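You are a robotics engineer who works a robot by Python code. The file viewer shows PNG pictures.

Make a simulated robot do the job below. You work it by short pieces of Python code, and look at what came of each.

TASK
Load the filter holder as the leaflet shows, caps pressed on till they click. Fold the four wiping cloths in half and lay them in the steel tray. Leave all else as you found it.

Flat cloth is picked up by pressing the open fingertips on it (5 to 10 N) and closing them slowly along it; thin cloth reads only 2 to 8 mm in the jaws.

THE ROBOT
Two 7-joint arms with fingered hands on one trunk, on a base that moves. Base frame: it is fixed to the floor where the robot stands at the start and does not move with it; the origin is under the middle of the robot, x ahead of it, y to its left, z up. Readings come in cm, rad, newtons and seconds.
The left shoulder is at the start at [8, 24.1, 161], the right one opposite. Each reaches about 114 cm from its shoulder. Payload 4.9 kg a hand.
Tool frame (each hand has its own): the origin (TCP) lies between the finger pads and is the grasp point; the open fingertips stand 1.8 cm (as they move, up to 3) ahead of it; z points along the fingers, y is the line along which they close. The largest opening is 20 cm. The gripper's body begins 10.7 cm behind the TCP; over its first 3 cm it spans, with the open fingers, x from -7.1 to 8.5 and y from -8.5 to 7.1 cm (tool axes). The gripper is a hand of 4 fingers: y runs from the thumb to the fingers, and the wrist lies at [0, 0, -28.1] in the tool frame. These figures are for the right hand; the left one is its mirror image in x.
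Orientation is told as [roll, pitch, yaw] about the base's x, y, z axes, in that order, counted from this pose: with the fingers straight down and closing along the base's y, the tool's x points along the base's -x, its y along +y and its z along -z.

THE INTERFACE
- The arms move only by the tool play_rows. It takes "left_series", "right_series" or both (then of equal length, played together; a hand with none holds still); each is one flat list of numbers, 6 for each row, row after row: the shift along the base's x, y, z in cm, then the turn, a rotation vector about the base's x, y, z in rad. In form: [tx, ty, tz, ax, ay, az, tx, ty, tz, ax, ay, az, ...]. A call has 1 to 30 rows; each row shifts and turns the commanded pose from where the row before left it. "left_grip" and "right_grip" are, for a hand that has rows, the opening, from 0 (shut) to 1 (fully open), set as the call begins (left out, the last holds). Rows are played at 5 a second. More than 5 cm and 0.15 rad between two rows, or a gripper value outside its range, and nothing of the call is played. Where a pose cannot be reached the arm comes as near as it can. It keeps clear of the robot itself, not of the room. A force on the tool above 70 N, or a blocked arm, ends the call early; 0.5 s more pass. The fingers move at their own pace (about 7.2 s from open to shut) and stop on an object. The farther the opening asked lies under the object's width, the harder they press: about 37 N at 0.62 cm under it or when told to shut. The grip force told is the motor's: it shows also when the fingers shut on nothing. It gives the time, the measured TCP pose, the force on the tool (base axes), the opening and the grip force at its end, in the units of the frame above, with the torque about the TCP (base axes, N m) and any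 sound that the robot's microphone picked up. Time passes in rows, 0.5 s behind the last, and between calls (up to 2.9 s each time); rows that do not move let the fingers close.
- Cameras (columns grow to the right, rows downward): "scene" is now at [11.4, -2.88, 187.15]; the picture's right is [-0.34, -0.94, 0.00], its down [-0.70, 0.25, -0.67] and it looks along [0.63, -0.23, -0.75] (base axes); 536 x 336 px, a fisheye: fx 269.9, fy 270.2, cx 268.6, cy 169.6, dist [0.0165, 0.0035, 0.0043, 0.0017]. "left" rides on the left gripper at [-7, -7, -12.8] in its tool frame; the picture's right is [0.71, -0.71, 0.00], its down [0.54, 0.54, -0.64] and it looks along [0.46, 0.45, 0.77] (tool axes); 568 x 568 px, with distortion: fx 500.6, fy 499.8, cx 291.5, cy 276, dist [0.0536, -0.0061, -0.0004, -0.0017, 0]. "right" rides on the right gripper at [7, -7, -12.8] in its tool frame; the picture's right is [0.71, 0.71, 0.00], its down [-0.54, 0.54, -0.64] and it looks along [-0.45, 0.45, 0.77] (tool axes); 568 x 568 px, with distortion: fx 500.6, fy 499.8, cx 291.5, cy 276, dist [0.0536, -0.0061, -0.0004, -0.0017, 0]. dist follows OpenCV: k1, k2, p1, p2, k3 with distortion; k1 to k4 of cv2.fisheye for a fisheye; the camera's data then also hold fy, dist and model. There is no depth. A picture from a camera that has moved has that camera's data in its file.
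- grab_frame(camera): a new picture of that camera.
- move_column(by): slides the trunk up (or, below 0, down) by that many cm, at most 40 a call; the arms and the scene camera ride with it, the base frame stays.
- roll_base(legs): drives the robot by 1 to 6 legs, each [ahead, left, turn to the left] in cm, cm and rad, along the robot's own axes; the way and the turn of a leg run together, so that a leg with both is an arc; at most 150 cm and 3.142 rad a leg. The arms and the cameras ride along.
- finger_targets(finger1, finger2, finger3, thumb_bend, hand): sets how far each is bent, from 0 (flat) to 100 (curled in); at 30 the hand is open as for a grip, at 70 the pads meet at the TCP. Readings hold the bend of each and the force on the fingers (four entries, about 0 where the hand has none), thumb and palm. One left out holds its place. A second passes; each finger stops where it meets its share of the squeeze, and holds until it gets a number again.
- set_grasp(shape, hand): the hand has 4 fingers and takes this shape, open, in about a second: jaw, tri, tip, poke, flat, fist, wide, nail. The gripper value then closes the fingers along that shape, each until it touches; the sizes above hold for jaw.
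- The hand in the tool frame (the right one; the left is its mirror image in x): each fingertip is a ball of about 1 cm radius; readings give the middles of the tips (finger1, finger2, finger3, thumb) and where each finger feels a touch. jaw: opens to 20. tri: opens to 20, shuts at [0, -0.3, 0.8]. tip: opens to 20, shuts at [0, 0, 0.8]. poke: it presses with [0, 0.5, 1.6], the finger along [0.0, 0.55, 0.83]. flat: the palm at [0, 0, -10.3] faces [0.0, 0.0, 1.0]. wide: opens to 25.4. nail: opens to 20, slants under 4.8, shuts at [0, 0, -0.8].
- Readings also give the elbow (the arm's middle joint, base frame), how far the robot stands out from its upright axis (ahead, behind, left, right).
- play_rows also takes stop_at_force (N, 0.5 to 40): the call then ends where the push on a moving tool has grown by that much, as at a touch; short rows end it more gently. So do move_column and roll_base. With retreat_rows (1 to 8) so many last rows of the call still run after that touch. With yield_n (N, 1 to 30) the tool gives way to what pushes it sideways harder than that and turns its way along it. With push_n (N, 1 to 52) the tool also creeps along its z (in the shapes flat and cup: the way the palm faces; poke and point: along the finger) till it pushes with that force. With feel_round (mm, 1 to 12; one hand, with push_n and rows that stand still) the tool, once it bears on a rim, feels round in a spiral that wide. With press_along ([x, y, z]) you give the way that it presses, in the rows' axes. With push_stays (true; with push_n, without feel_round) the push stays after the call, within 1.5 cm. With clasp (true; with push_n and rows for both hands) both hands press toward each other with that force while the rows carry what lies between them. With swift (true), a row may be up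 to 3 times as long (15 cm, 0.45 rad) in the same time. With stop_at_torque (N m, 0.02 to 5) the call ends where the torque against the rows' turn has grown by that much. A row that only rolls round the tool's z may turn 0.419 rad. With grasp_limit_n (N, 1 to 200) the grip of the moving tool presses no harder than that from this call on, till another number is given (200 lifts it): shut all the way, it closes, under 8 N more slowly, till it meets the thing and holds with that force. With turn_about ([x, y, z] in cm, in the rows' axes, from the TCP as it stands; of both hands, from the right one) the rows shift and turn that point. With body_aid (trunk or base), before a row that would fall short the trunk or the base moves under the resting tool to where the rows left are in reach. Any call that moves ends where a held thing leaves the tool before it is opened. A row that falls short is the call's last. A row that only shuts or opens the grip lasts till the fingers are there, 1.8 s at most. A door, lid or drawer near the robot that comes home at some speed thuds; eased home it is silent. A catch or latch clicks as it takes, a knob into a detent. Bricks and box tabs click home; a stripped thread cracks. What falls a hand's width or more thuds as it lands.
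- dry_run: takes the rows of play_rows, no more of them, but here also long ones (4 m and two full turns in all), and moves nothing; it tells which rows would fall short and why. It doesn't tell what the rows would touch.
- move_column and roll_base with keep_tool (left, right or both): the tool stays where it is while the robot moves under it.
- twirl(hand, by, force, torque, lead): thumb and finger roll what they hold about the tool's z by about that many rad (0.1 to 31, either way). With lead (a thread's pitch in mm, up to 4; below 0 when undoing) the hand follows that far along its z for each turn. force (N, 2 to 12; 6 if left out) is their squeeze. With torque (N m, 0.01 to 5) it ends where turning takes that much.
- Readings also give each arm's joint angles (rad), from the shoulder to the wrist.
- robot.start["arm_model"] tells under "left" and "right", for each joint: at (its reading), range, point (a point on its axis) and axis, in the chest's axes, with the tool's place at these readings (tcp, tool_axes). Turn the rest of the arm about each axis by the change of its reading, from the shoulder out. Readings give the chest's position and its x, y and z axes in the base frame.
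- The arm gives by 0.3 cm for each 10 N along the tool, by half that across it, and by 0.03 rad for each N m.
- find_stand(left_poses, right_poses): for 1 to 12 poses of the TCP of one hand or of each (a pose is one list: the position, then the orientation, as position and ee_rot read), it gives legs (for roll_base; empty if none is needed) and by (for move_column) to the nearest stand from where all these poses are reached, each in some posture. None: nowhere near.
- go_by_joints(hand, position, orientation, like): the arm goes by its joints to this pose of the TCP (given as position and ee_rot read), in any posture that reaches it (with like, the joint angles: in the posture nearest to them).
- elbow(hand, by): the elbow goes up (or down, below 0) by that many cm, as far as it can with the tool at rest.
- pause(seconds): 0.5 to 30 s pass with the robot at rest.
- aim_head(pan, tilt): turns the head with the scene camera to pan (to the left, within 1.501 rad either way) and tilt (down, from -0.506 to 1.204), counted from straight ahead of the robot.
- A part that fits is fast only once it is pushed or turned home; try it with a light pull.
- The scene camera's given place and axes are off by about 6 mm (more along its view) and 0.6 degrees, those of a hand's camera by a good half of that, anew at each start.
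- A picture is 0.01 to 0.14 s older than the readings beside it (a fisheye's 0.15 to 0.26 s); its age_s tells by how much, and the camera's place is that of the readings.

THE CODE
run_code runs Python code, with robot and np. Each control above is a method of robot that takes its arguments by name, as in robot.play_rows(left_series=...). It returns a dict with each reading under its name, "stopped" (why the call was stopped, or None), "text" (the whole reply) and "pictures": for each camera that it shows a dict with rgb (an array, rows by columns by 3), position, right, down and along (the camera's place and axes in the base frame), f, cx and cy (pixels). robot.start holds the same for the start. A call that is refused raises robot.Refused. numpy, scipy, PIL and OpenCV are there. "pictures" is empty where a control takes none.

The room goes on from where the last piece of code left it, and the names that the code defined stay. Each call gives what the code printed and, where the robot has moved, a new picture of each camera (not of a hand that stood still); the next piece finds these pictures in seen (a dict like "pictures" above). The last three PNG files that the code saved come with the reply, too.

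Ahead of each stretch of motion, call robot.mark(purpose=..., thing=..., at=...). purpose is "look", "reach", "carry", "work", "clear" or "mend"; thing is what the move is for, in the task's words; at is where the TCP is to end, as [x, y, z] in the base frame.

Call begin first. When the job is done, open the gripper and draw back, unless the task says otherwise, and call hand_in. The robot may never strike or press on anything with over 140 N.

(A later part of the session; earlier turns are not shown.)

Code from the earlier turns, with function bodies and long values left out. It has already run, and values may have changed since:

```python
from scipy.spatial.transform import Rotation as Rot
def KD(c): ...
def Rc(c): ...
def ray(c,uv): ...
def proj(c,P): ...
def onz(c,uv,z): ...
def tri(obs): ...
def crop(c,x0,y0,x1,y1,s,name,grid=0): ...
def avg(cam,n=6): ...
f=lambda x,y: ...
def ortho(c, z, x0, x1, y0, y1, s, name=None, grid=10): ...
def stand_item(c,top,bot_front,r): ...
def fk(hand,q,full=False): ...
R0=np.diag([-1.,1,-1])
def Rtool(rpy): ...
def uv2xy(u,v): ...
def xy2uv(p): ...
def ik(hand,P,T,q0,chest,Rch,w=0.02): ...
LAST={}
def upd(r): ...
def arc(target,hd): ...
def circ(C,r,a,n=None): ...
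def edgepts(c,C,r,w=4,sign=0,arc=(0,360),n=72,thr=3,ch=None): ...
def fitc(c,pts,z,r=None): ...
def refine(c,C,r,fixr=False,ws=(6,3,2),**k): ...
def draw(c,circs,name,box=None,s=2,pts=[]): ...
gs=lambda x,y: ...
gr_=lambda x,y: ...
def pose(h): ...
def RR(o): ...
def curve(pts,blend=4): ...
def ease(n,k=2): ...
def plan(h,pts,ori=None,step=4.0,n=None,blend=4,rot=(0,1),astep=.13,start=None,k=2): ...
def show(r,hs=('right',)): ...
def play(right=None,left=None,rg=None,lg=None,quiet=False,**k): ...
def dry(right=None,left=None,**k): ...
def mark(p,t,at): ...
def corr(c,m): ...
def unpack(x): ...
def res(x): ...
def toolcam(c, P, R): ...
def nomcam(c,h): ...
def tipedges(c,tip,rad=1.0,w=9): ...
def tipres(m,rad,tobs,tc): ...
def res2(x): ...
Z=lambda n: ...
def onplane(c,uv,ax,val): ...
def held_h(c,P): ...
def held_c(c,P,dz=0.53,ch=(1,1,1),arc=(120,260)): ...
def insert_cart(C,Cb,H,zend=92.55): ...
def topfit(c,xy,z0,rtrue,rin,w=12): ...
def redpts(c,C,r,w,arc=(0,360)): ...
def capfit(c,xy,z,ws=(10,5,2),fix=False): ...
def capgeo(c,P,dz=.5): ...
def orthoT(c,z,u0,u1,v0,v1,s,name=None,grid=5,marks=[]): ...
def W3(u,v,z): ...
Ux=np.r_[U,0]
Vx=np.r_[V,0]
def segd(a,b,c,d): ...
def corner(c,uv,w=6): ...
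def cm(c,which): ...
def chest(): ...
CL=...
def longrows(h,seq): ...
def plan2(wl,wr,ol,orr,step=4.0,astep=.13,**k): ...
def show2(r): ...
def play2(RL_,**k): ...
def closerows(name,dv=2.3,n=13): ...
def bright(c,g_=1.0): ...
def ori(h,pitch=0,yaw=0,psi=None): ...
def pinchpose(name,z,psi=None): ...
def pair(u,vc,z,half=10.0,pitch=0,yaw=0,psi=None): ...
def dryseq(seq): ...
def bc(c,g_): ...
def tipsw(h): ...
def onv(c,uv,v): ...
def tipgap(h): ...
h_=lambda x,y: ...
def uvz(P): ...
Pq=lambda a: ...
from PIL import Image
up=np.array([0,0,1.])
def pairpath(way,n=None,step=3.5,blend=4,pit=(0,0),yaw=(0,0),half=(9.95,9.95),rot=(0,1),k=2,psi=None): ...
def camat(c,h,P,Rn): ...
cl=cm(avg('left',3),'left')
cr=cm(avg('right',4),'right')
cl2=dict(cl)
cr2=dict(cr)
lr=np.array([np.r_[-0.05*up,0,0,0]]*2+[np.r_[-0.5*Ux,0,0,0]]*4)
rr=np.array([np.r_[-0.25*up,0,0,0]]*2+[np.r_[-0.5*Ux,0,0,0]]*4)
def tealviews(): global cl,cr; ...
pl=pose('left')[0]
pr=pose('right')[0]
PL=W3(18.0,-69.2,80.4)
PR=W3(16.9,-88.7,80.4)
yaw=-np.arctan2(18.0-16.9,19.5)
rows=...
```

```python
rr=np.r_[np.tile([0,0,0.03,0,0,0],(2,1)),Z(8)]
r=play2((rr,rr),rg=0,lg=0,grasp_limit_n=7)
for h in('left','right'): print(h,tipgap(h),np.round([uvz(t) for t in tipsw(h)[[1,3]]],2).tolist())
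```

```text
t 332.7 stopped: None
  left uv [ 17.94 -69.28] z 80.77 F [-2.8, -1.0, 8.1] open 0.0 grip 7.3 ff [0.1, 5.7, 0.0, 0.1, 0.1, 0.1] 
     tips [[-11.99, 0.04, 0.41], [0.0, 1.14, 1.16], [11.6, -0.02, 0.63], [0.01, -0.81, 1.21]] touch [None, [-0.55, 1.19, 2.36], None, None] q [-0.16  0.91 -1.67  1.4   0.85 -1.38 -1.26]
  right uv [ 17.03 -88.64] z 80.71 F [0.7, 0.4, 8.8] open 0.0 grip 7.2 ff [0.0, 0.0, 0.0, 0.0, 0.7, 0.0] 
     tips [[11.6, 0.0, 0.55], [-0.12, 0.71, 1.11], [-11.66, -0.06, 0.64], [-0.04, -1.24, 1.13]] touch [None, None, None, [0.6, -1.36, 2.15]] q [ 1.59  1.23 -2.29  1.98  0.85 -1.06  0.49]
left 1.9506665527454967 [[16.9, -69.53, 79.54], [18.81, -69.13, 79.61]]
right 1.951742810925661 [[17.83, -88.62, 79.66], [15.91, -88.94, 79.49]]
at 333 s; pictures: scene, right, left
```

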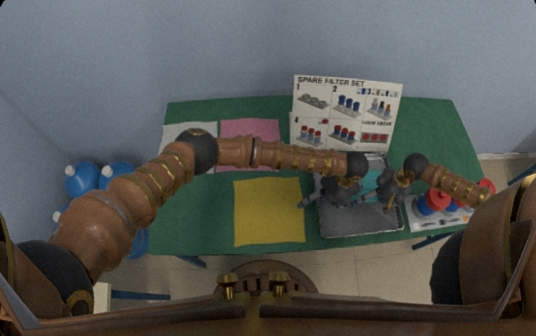

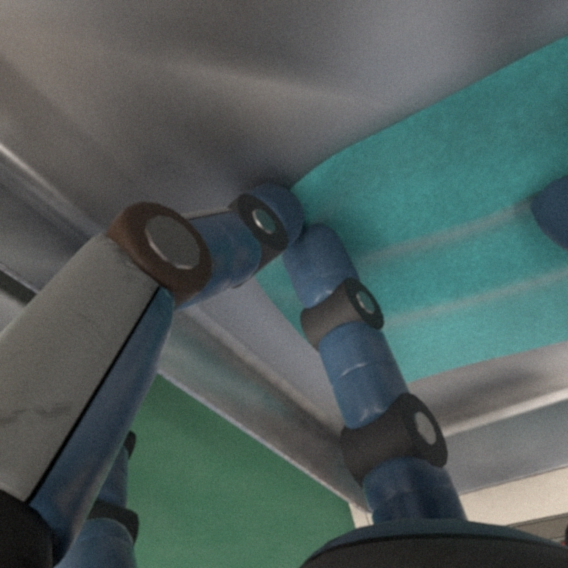

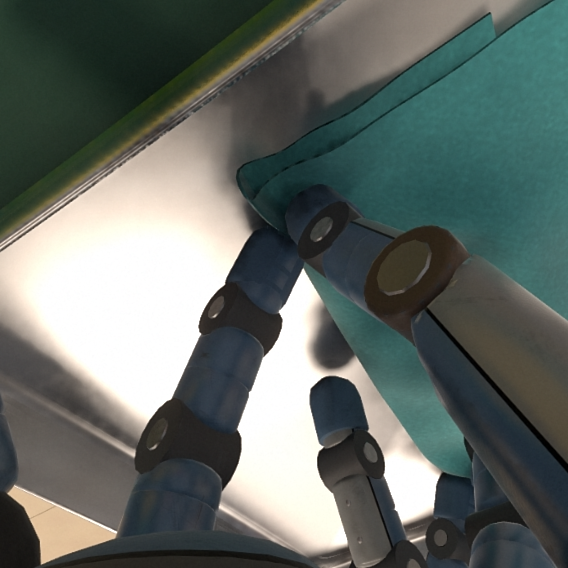

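```python
lr=np.array([[0,0,dz,0,0,0] for dz in(0.4,0.7,1.0,1.0,0.9)])
r=play2((lr,lr))
for h in('left','right'): print(h,tipgap(h),np.round([uvz(t) for t in tipsw(h)[[1,3]]],2).tolist())
```

```text
t 334.3 stopped: None
  left uv [ 17.97 -69.25] z 84.5 F [0.2, -1.4, 0.6] open 0.0 grip 7.3 ff [0.0, 0.0, 0.0, 0.0, 0.0, 0.0] 
     tips [[-11.62, -0.06, 0.55], [0.0, 1.14, 1.16], [11.6, -0.02, 0.63], [0.01, -0.81, 1.21]] touch None q [-0.14  0.93 -1.65  1.48  0.87 -1.45 -1.24]
  right uv [ 16.91 -88.68] z 84.48 F [-0.4, -0.8, -0.3] open 0.0 grip 7.3 ff [0.0, 0.0, 0.1, 0.0, 0.0, 0.0] 
     tips [[11.47, -0.03, 0.61], [-0.07, 0.71, 1.12], [-11.66, -0.06, 0.64], [-0.04, -1.24, 1.13]] touch None q [ 1.6   1.28 -2.25  2.06  0.89 -1.11  0.51]
left 1.9506665527454967 [[16.94, -69.49, 83.27], [18.85, -69.1, 83.35]]
right 1.9502563934006216 [[17.7, -88.6, 83.41], [15.79, -88.97, 83.27]]
at 334 s; pictures: scene, right, left
```

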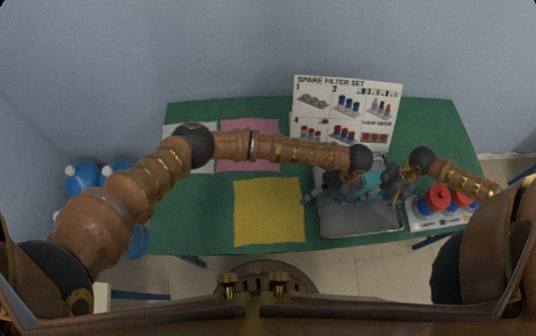

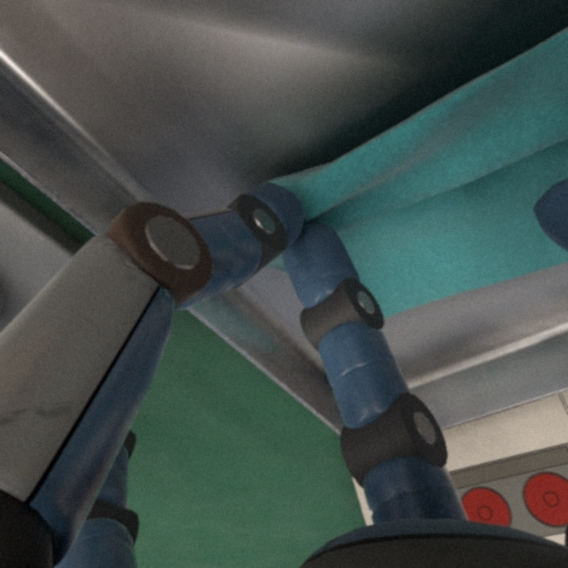

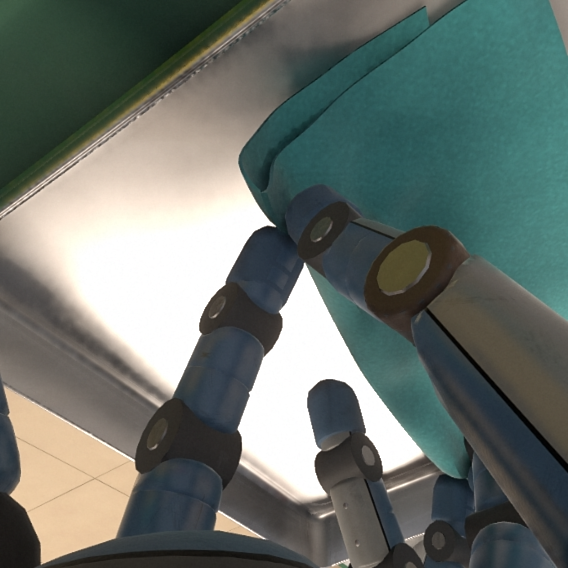

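```python
tealviews()
Image.fromarray(np.clip(cl['rgb'][60:280,190:410]*1.6,0,255).astype(np.uint8)).resize((880,880),Image.LANCZOS).save('zl.png')
```

```text
at 334 s; pictures: o_l.png, o_r.png, zl.png
```

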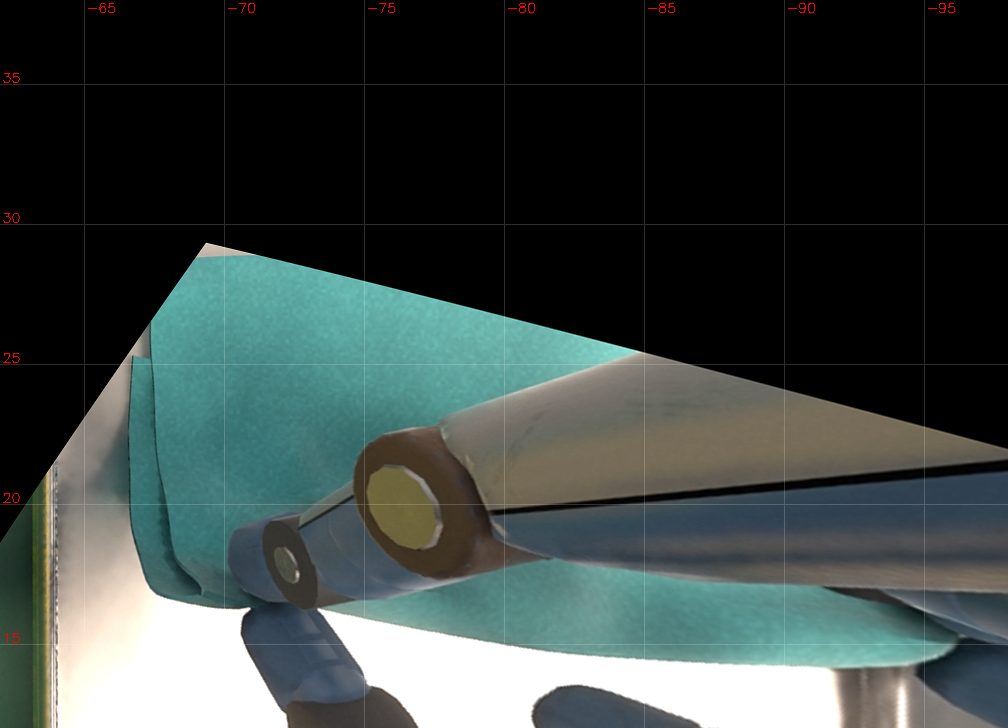

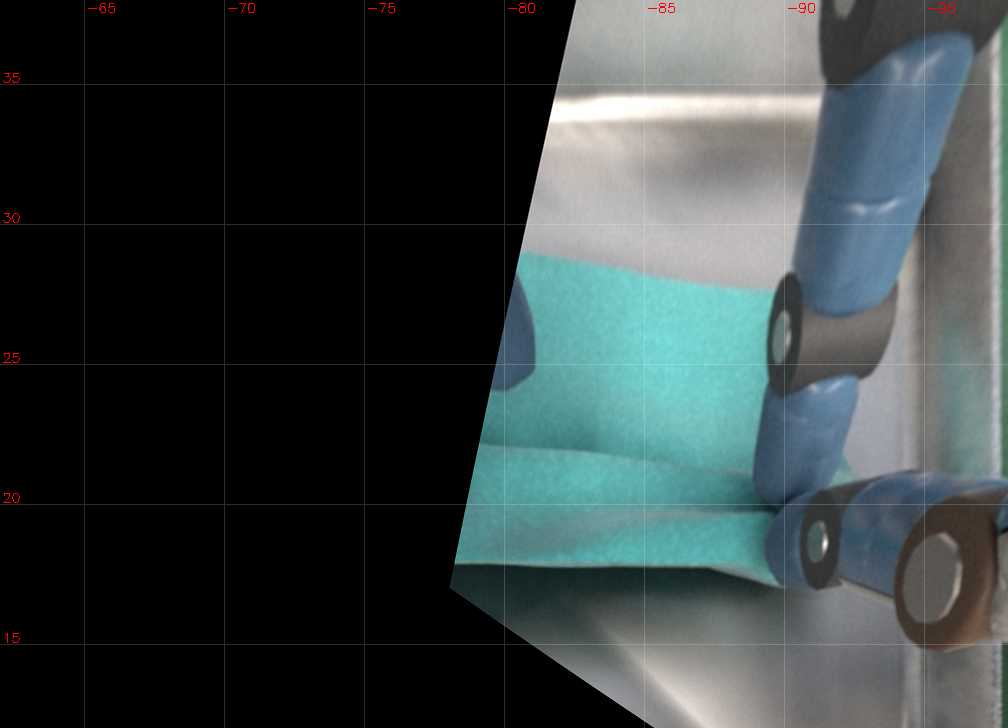

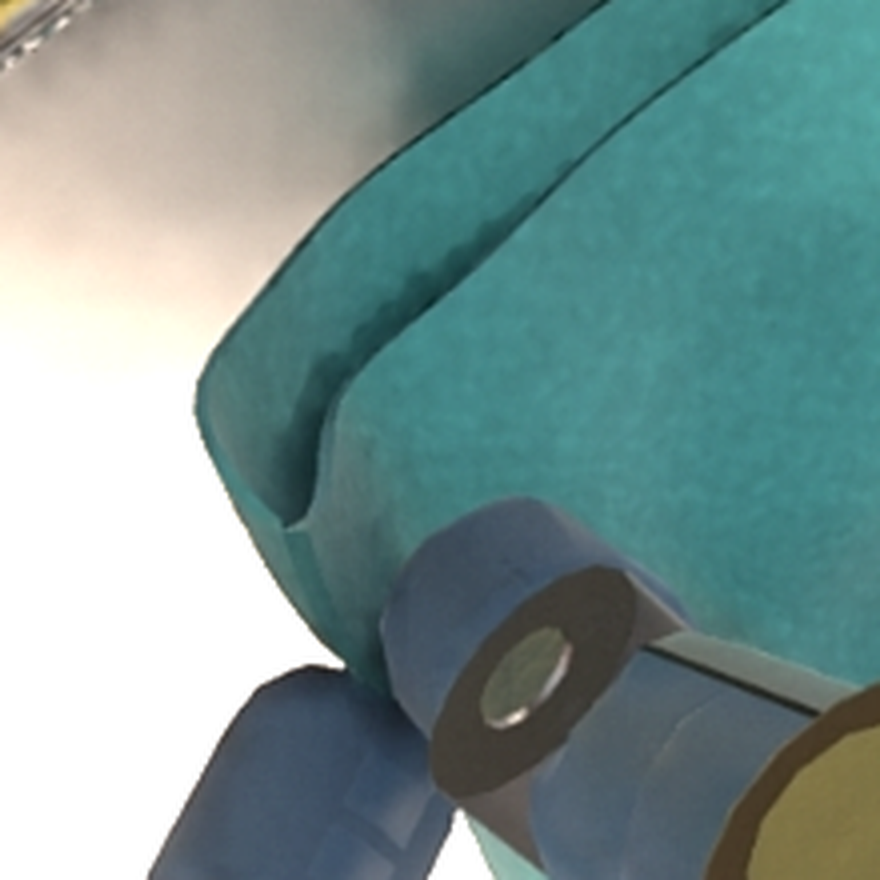

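```python
rows=pairpath([(15.5,-78.8,91.0),(10.5,-78.3,96.0),(6.5,-78.2,95.6)],pit=(0,0.25),half=(9.75,9.75),blend=3,step=1.8,k=2)
print(len(rows[0])); dry(*rows)
pr=pose('right')[0]; R_=pose('right')[1]; tip=np.array(LAST['right_fingertips'][2])
cl_=[]
for row in rows[0]:
    pr=pr+row[:3]; R_=Rot.from_rotvec(row[3:])*R_
    t=uvz(pr+R_.as_matrix()@R0@tip); cl_.append((round(np.hypot(t[0]-11.2,t[1]+106.8)-4.75-1.1,1),round(t[2],1)))
print(cl_)
```

```text
12
dry: every row is in reach
left fingertips at the last pose, as now bent (base frame): [[64.4, -39.4, 95.7], [67.8, -50.5, 94.8], [73.3, -60.7, 94.2], [69.4, -49.8, 94.2]]
right fingertips at the last pose, as now bent (base frame): [[67.2, -58.8, 95.6], [72.1, -69.1, 94.3], [76.0, -80.1, 94.2], [70.4, -69.9, 94.7]]
[(np.float64(4.6), np.float64(84.6)), (np.float64(4.4), np.float64(85.6)), (np.float64(4.1), np.float64(87.2)), (np.float64(3.8), np.float64(88.7)), (np.float64(3.4), np.float64(90.2)), (np.float64(2.9), np.float64(91.5)), (np.float64(2.4), np.float64(92.7)), (np.float64(2.0), np.float64(93.7)), (np.float64(1.7), np.float64(94.3)), (np.float64(1.7), np.float64(94.5)), (np.float64(1.8), np.float64(94.3)), (np.float64(2.0), np.float64(94.2))]
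at 334 s; pictures: scene
```

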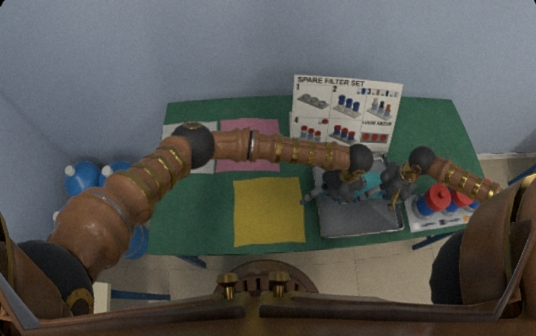

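```python
mark('mend','teal wiping cloth',W3(19.3,-88,82.3))
r=play2(rows)
cs=cm(avg('scene',8),'scene'); cl=cm(avg('left',4),'left'); cr=cm(avg('right',4),'right')
Image.fromarray(np.clip(cs['rgb'][150:290,290:440]*1.5,0,255).astype(np.uint8)).resize((1050,980),Image.LANCZOS).save('zs.png')
```

```text
t 337.2 stopped: None
  left uv [  6.49 -68.4 ] z 95.57 F [0.4, 0.5, -0.1] open 0.0 grip 6.9 ff [0.0, 0.0, 0.0, 0.0, 0.0, 0.0] 
     tips [[-11.62, -0.06, 0.55], [0.07, 1.17, 1.18], [11.6, -0.02, 0.63], [0.01, -0.81, 1.21]] touch None q [-0.11  0.92 -1.51  1.71  1.18 -1.65 -1.1 ]
  right uv [  6.52 -87.99] z 95.53 F [0.6, -2.1, 0.7] open 0.0 grip 6.6 ff [0.0, 0.1, 0.0, 0.0, 0.1, 0.1] 
     tips [[11.47, -0.03, 0.61], [-0.05, 0.75, 1.06], [-11.66, -0.06, 0.64], [-0.04, -1.24, 1.13]] touch None q [ 1.6   1.49 -2.18  2.26  1.26 -1.36  0.47]
at 339 s; pictures: scene, right, left, zs.png
```

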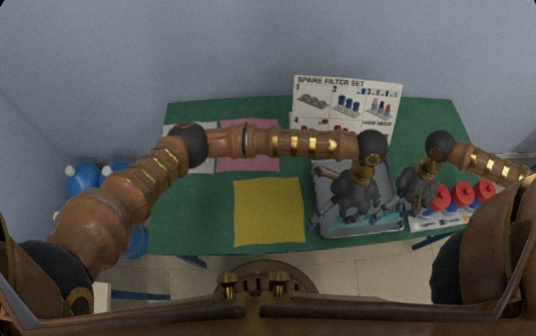

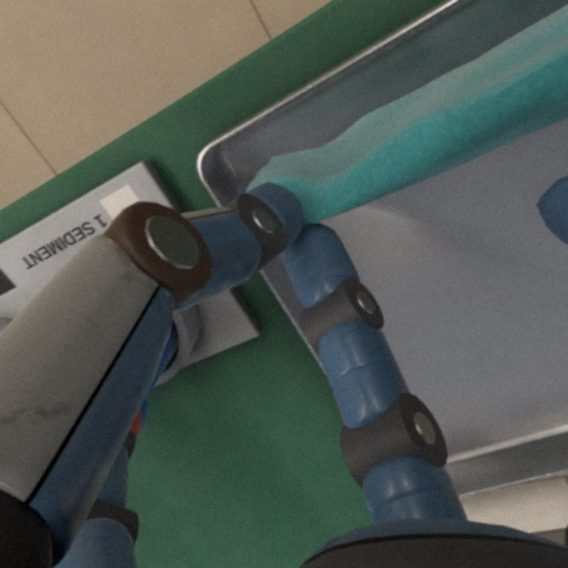

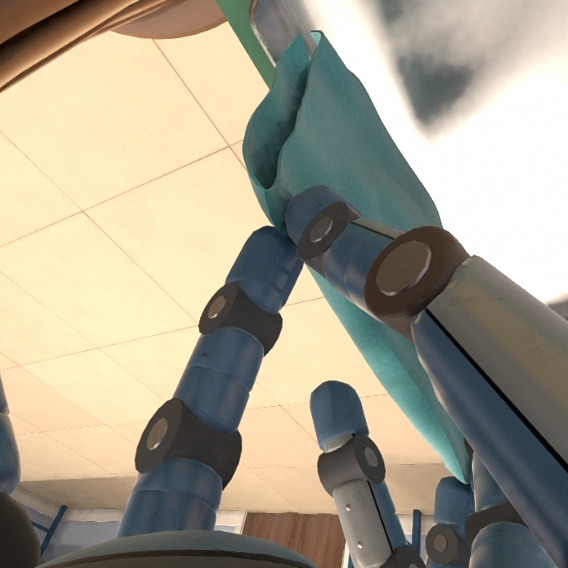

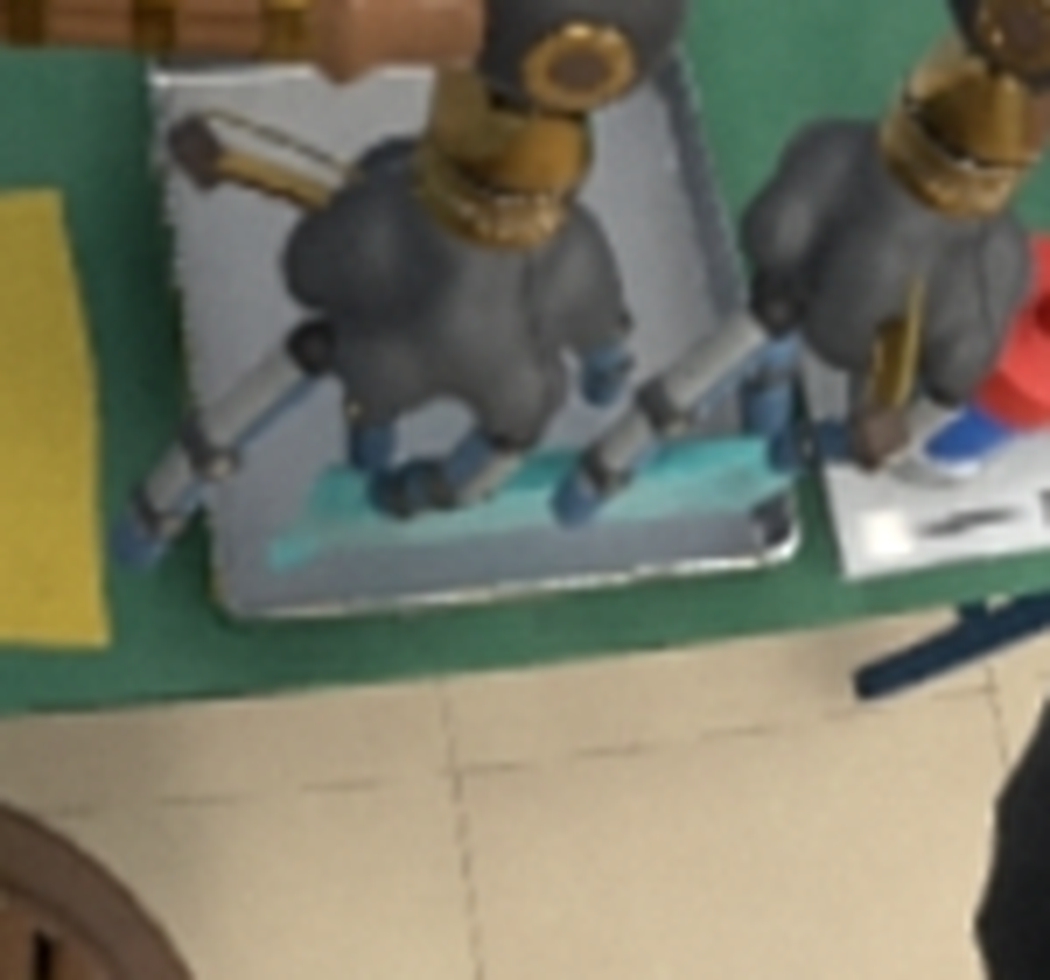

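```python
for px in((320,31),(298,33),(400,150),(438,220)):
    print(px,[np.round(uvz(onz(cl,px,z)),1).tolist() for z in(80,81,82,83,84,85)])
print(np.round(uvz(tri([(cl,np.array((298,33))),(cs,np.array((290+270/7,150+565/7)))])[0]),1))
Image.fromarray(cl['rgb'][10:210,220:420]).resize((800,800),Image.LANCZOS).save('zl.png')
```

```text
(320, 31) [[5.2, -66.6, 80.0], [5.6, -66.3, 81.0], [5.9, -66.0, 82.0], [6.2, -65.8, 83.0], [6.6, -65.5, 84.0], [6.9, -65.3, 85.0]]
(298, 33) [[4.1, -66.1, 80.0], [4.5, -65.9, 81.0], [4.9, -65.6, 82.0], [5.3, -65.4, 83.0], [5.7, -65.2, 84.0], [6.1, -64.9, 85.0]]
(400, 150) [[6.3, -74.6, 80.0], [6.6, -74.0, 81.0], [6.9, -73.5, 82.0], [7.2, -72.9, 83.0], [7.5, -72.4, 84.0], [7.8, -71.8, 85.0]]
(438, 220) [[6.6, -80.4, 80.0], [6.8, -79.7, 81.0], [7.1, -78.9, 82.0], [7.4, -78.1, 83.0], [7.7, -77.3, 84.0], [8.0, -76.6, 85.0]]
[  4.9 -65.9  82.2]
at 339 s; pictures: zl.png
```

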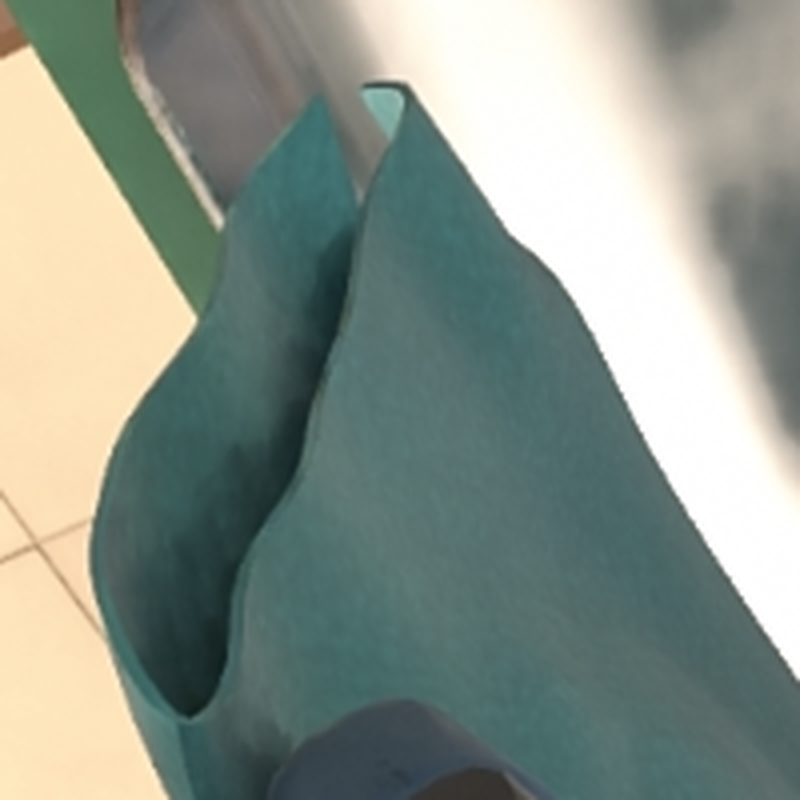

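```python
rows=pairpath([(6.8,-78.2,93.4),(10.5,-78.2,91.0),(18.8,-78.2,82.0)],pit=(0.25,0.25),half=(9.8,9.8),blend=1.5,step=1.5,k=2)
print(len(rows[0]))
r=play2(rows)
```

```text
15
t 342.2 stopped: None
  left uv [ 18.8  -68.41] z 82.06 F [-1.0, 0.0, 0.4] open 0.0 grip 6.6 ff [0.1, 0.0, 0.0, 0.0, 0.0, 0.0] 
     tips [[-11.62, -0.06, 0.55], [0.07, 1.17, 1.18], [11.6, -0.02, 0.63], [0.01, -0.81, 1.21]] touch None q [-0.17  0.89 -1.5   1.21  1.15 -1.44 -1.5 ]
  right uv [ 18.82 -88.04] z 82.02 F [0.7, -0.3, 0.4] open 0.0 grip 7.2 ff [0.0, 0.0, 0.0, 0.0, 0.0, 0.1] 
     tips [[11.47, -0.03, 0.61], [-0.05, 0.75, 1.06], [-11.66, -0.06, 0.64], [-0.04, -1.24, 1.13]] touch None q [ 1.33  1.26 -2.19  1.78  1.24 -1.27  0.35]
at 342 s; pictures: scene, right, left
```

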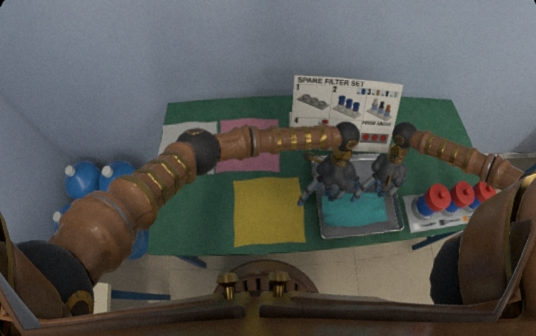

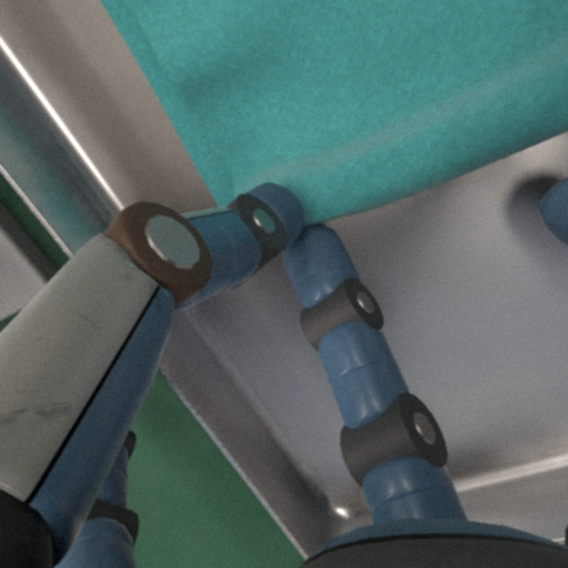

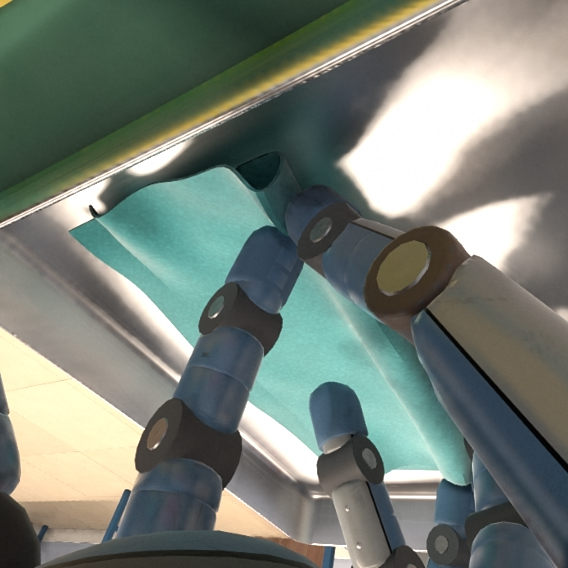

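```python
cs=cm(avg('scene',8),'scene'); cl=cm(avg('left',4),'left'); cr=cm(avg('right',4),'right')
orthoT(cl,78.7,0,26,-98,-62,28,'o_l.png')
cs2=dict(cs); cs2['rgb']=np.clip(cs['rgb']*1.6,0,255).astype(np.uint8)
orthoT(cs2,78.7,0,26,-98,-62,28,'o_s.png')
Image.fromarray(cl['rgb'][130:330,50:330]).resize((1120,800),Image.LANCZOS).save('zl.png')
```

```text
at 342 s; pictures: o_l.png, o_s.png, zl.png
```

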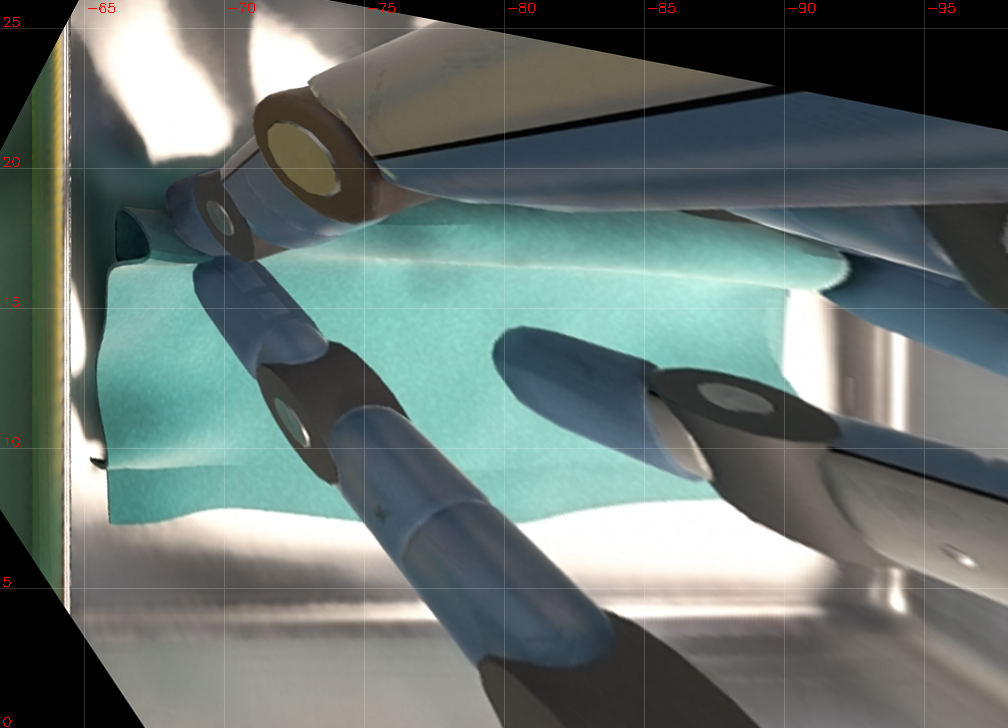

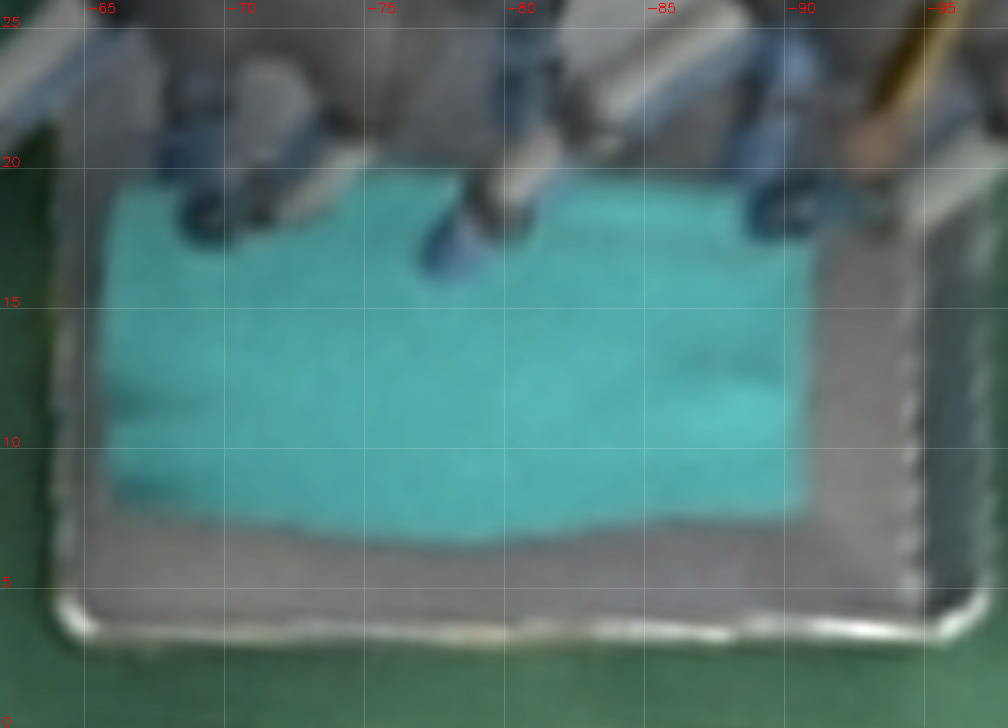

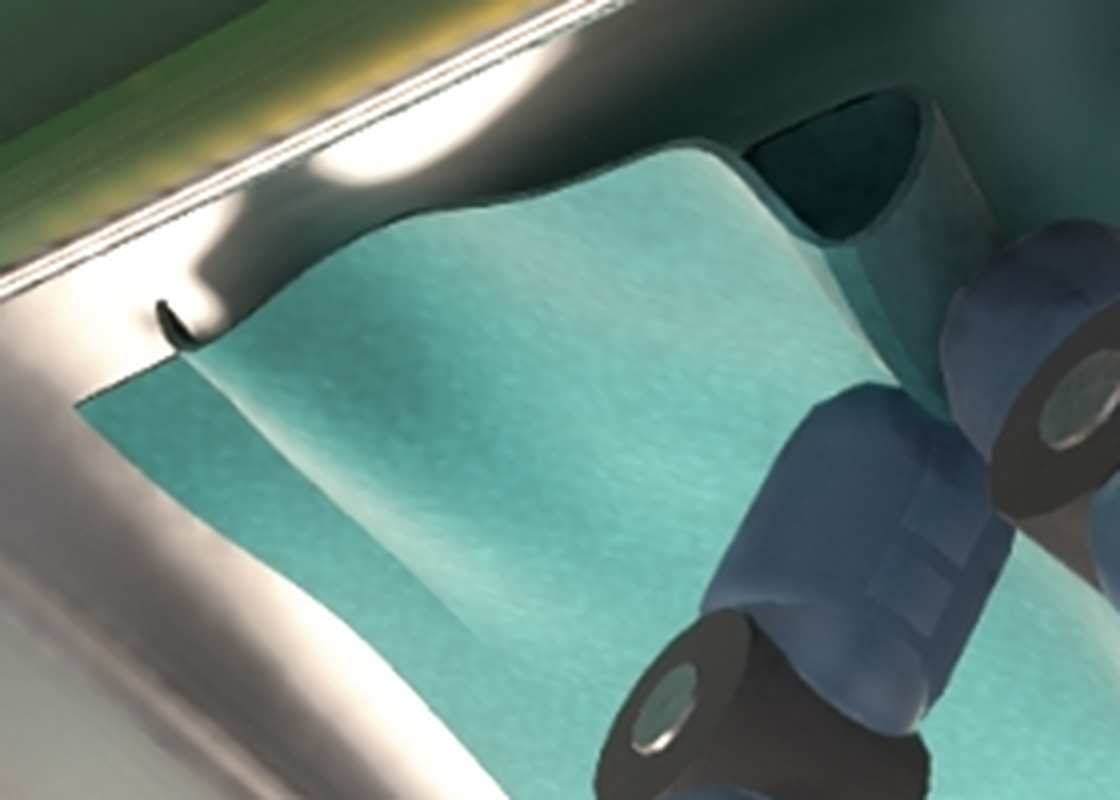

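```python
mark('clear','teal wiping cloth',W3(21,-86,89))
r1=np.tile(np.r_[0.28*Ux,0,0,0],(5,1))
r2=np.array([np.r_[0.25*Ux+dz*up+dv*Vx,-Vx*0.025] for dz,dv in ((0.6,0),(1.3,0),(1.8,0.1),(1.8,0.4),(1.3,0.7),(0.6,0.6))])
rr=np.r_[r1,r2]
r=play2((rr,rr),rg=6.0,lg=6.0)
```

```text
t 344.9 stopped: None
  left uv [ 21.75 -66.55] z 89.4 F [-0.8, -1.0, -0.5] open 5.95 grip 0.1 ff [0.0, 0.0, 0.1, 0.1, 0.0, 0.0] 
     tips [[-14.64, 0.03, -1.22], [-0.02, 4.04, 0.8], [14.46, 0.0, -1.29], [-0.01, -4.03, 0.87]] touch None q [-0.06  0.97 -1.55  1.46  1.07 -1.52 -1.35]
  right uv [ 21.69 -86.23] z 89.45 F [1.5, -0.4, 0.5] open 5.98 grip 0.0 ff [0.0, 0.0, 0.1, 0.1, 0.1, 0.1] 
     tips [[14.49, 0.02, -1.34], [-0.02, 3.97, 0.77], [-14.63, 0.02, -1.31], [-0.03, -3.98, 0.79]] touch None q [ 1.38  1.34 -2.11  1.98  1.18 -1.26  0.46]
at 345 s; pictures: scene, right, left
```

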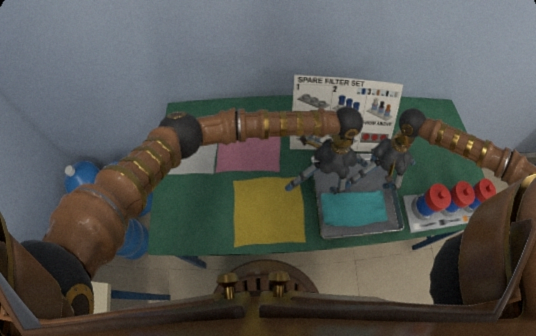

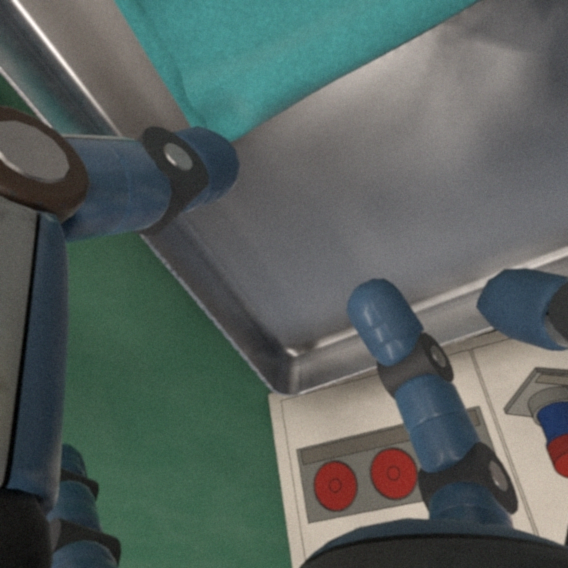

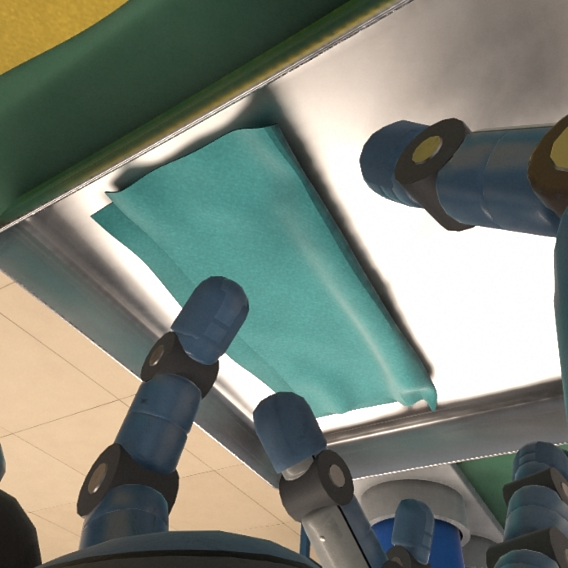

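```python
cs=cm(avg('scene',10),'scene'); cl=cm(avg('left',4),'left')
orthoT(cl,78.8,0,26,-98,-62,28,'o_l.png')
cs2=dict(cs); cs2['rgb']=np.clip(cs['rgb']*1.5,0,255).astype(np.uint8)
orthoT(cs2,78.3,-3,37,-100,-28,15,'o_s.png')
Image.fromarray(cl['rgb'][100:300,70:350]).resize((1120,800),Image.LANCZOS).save('zl.png')
```

```text
at 345 s; pictures: o_l.png, o_s.png, zl.png
```

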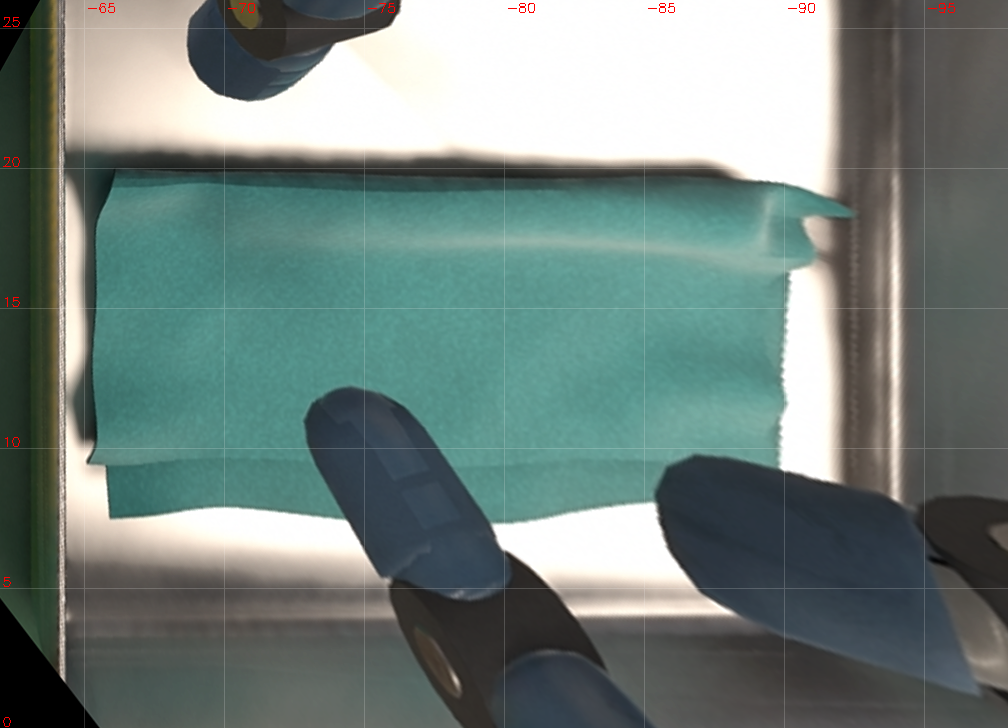

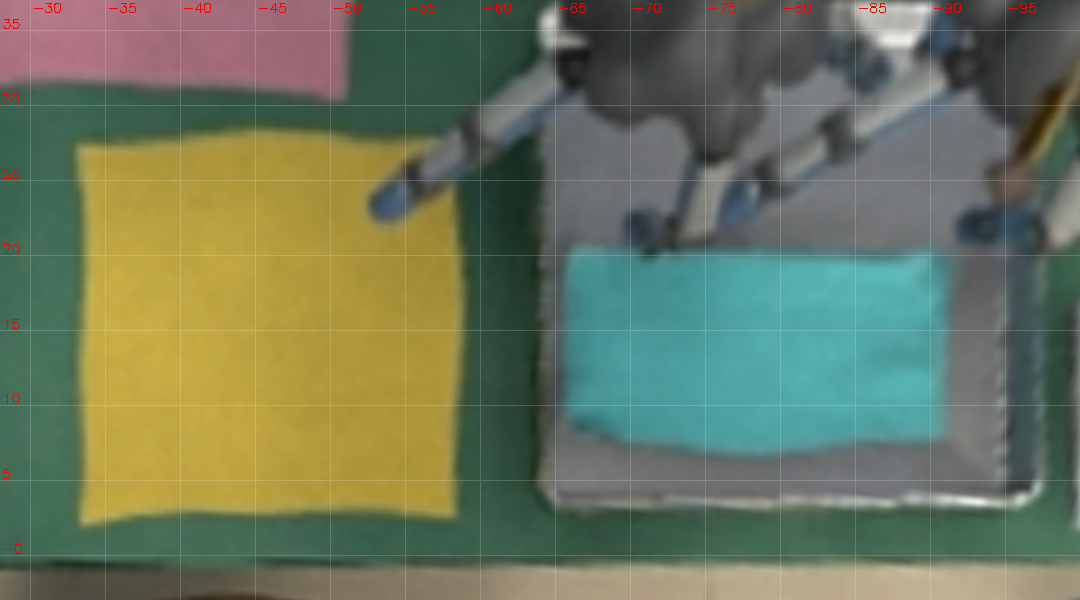

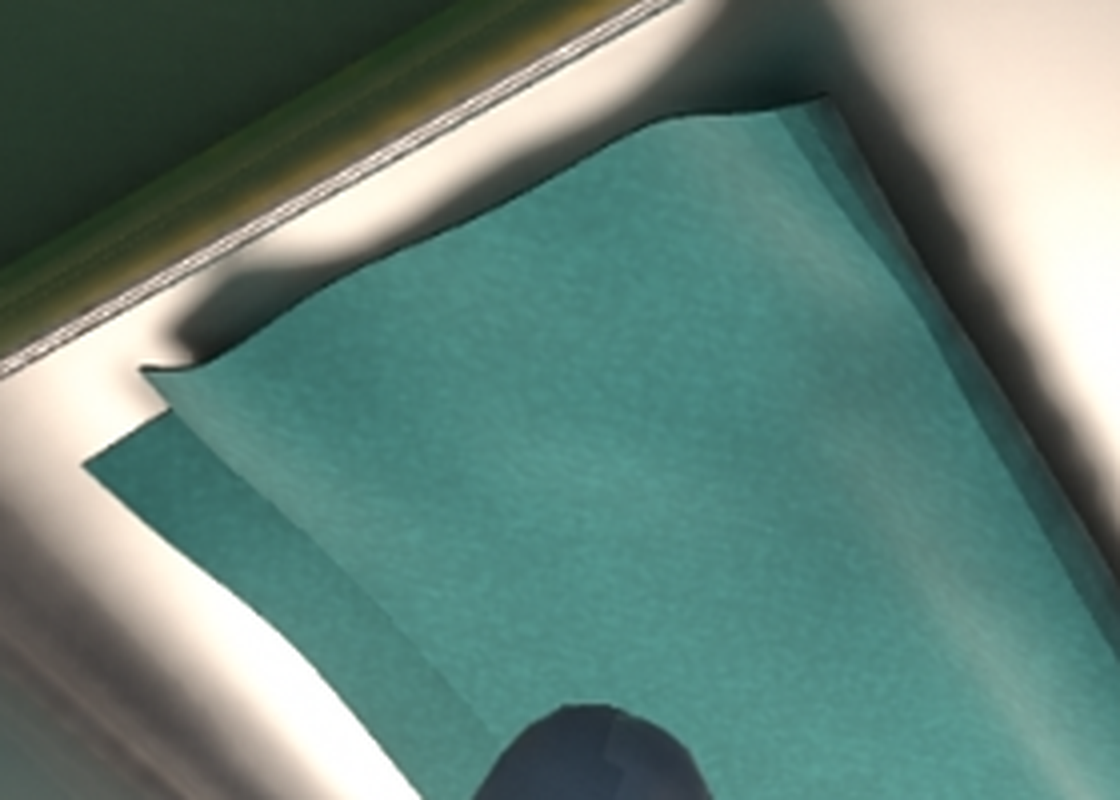

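```python
CL['yellow']=((15.2,-35.9),(15.55,-56.4))
(PL,RL),(PR,RR_)=pinchpose('yellow',80.75)[0]
rows=plan2([PL+7.5*up-1.0*Vx,PL],[PR+7.5*up-1.0*Vx,PR],RL,RR_,step=3.6,blend=4,k=3)
pr=pose('right')[0]; print(np.round([uvz(p) for p in pr+np.cumsum(rows[0][:,:3],0)],1).tolist())
mark('reach','yellow wiping cloth',PR)
r=play2(rows)
r=play2((Z(8),Z(8)),push_n=5)
for h in('left','right'): print(h,np.round([uvz(t) for t in tipsw(h)],2).tolist())
```

```text
[[21.5, -85.4, 89.4], [21.2, -83.8, 89.4], [20.7, -81.5, 89.3], [20.0, -78.3, 89.1], [19.3, -75.1, 89.0], [18.6, -71.9, 88.9], [18.0, -68.7, 88.7], [17.3, -65.5, 88.6], [16.6, -62.3, 88.5], [15.9, -59.2, 87.9], [15.6, -57.2, 85.6], [15.6, -56.7, 83.2], [15.6, -56.5, 81.6], [15.5, -56.4, 80.8]]
t 348.7 stopped: None
  left uv [ 15.2  -35.93] z 80.79 F [-0.2, 0.0, 1.1] open 5.95 grip 0.1 ff [0.0, 0.0, 0.0, 0.1, 0.1, 0.0] 
     tips [[-14.64, 0.03, -1.22], [-0.02, 4.04, 0.8], [14.46, 0.0, -1.29], [-0.01, -4.03, 0.87]] touch None q [ 0.8   0.96 -2.19  2.02  0.74 -1.4  -1.36]
  right uv [ 15.49 -56.33] z 80.73 F [0.2, 0.3, 0.4] open 5.98 grip 0.0 ff [0.0, 0.1, 0.0, 0.0, 0.0, 0.0] 
     tips [[14.49, 0.02, -1.34], [-0.02, 3.97, 0.77], [-14.63, 0.02, -1.31], [-0.03, -3.98, 0.79]] touch None q [ 1.    0.96 -2.24  2.06  0.71 -1.39  1.08]
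t 350.8 stopped: None
  left uv [ 15.15 -35.94] z 80.06 F [-0.3, -1.3, 0.8] open 5.95 grip 0.0 ff [0.0, 0.1, 0.0, 0.0, 0.1, 0.0] 
     tips [[-14.64, 0.03, -1.22], [-0.02, 4.04, 0.8], [14.46, 0.0, -1.29], [-0.01, -4.03, 0.87]] touch None q [ 0.79  0.95 -2.2   2.    0.73 -1.38 -1.36]
  right uv [ 15.54 -56.34] z 79.95 F [0.9, -1.3, 6.2] open 6.05 grip 0.1 ff [0.0, 0.0, 0.1, 0.1, 2.0, 0.0] 
     tips [[14.49, 0.02, -1.34], [-0.02, 3.97, 0.77], [-14.63, 0.02, -1.31], [-0.03, -3.98, 0.79]] touch [None, None, None, [0.02, -4.18, 1.9]] q [ 1.    0.96 -2.24  2.05  0.7  -1.38  1.08]
left [[11.18, -21.85, 81.31], [11.26, -37.01, 79.26], [19.06, -49.86, 81.32], [19.03, -34.84, 79.19]]
right [[11.61, -42.39, 81.29], [19.37, -55.28, 79.19], [19.54, -70.41, 81.26], [11.72, -57.45, 79.15]]
at 351 s; pictures: scene, right, left
```

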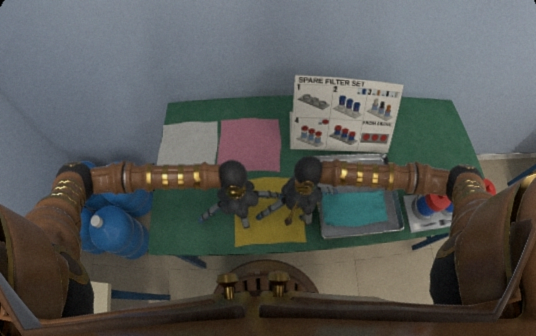

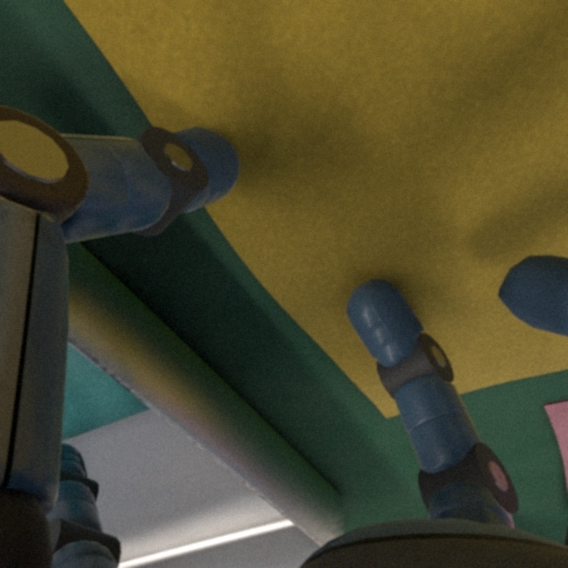

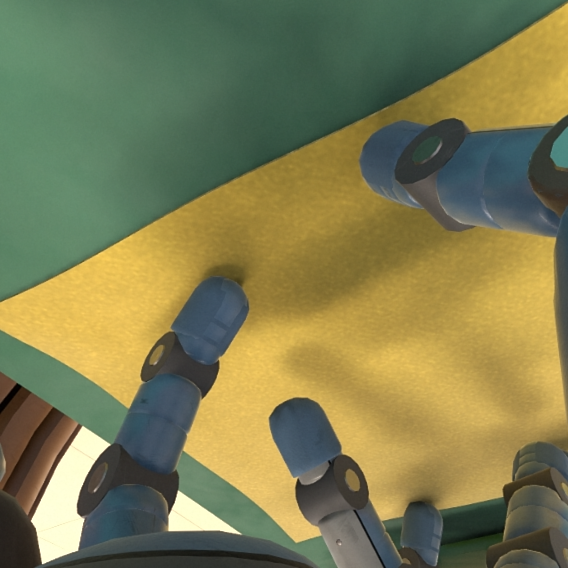

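```python
mark('work','yellow wiping cloth',pose('right')[0])
rr=np.r_[np.tile([0,0,0.07,0,0,0],(2,1)),Z(8)]; lr=np.r_[np.tile([0,0,-0.02,0,0,0],(2,1)),Z(8)]
r=play2((rr,lr),rg=1.3,lg=1.3,grasp_limit_n=7)
for h in('left','right'): print(h,tipgap(h),np.round([uvz(t) for t in tipsw(h)],2).tolist())
```

```text
t 352.2 stopped: stopped in row 3 (left hand): the held thing left the tool; the commanded pose is now the measured one
  left uv [ 15.18 -35.97] z 80.01 F [-1.3, -1.3, 0.1] open 1.98 grip 0.1 ff [0.1, 0.0, 0.1, 0.0, 0.1, 0.0] 
     tips [[-14.31, -0.02, -1.11], [0.01, 1.56, 0.57], [14.29, 0.03, -1.12], [0.0, -1.82, 0.71]] touch None q [ 0.79  0.95 -2.2   2.    0.73 -1.38 -1.36]
  right uv [ 15.51 -56.36] z 79.89 F [0.3, 0.0, 0.2] open 3.39 grip 7.0 ff [0.0, 0.1, 0.0, 0.1, 0.1, 0.0] 
     tips [[13.18, -0.04, -0.3], [0.0, 1.83, 0.24], [-13.32, 0.01, -0.31], [0.09, -1.91, 0.5]] touch None q [ 1.    0.96 -2.24  2.05  0.7  -1.38  1.08]
  > stopped in row 3 (left hand): the held thing left the tool; the commanded pose is now the measured one
left 3.3829129459683114 [[11.34, -22.19, 81.15], [13.68, -36.4, 79.44], [19.01, -49.74, 81.1], [16.93, -35.48, 79.3]]
right 3.750106665149673 [[11.88, -43.68, 80.19], [17.27, -55.86, 79.65], [19.14, -69.17, 80.2], [13.65, -56.79, 79.39]]
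at 352 s; pictures: scene, right, left
```

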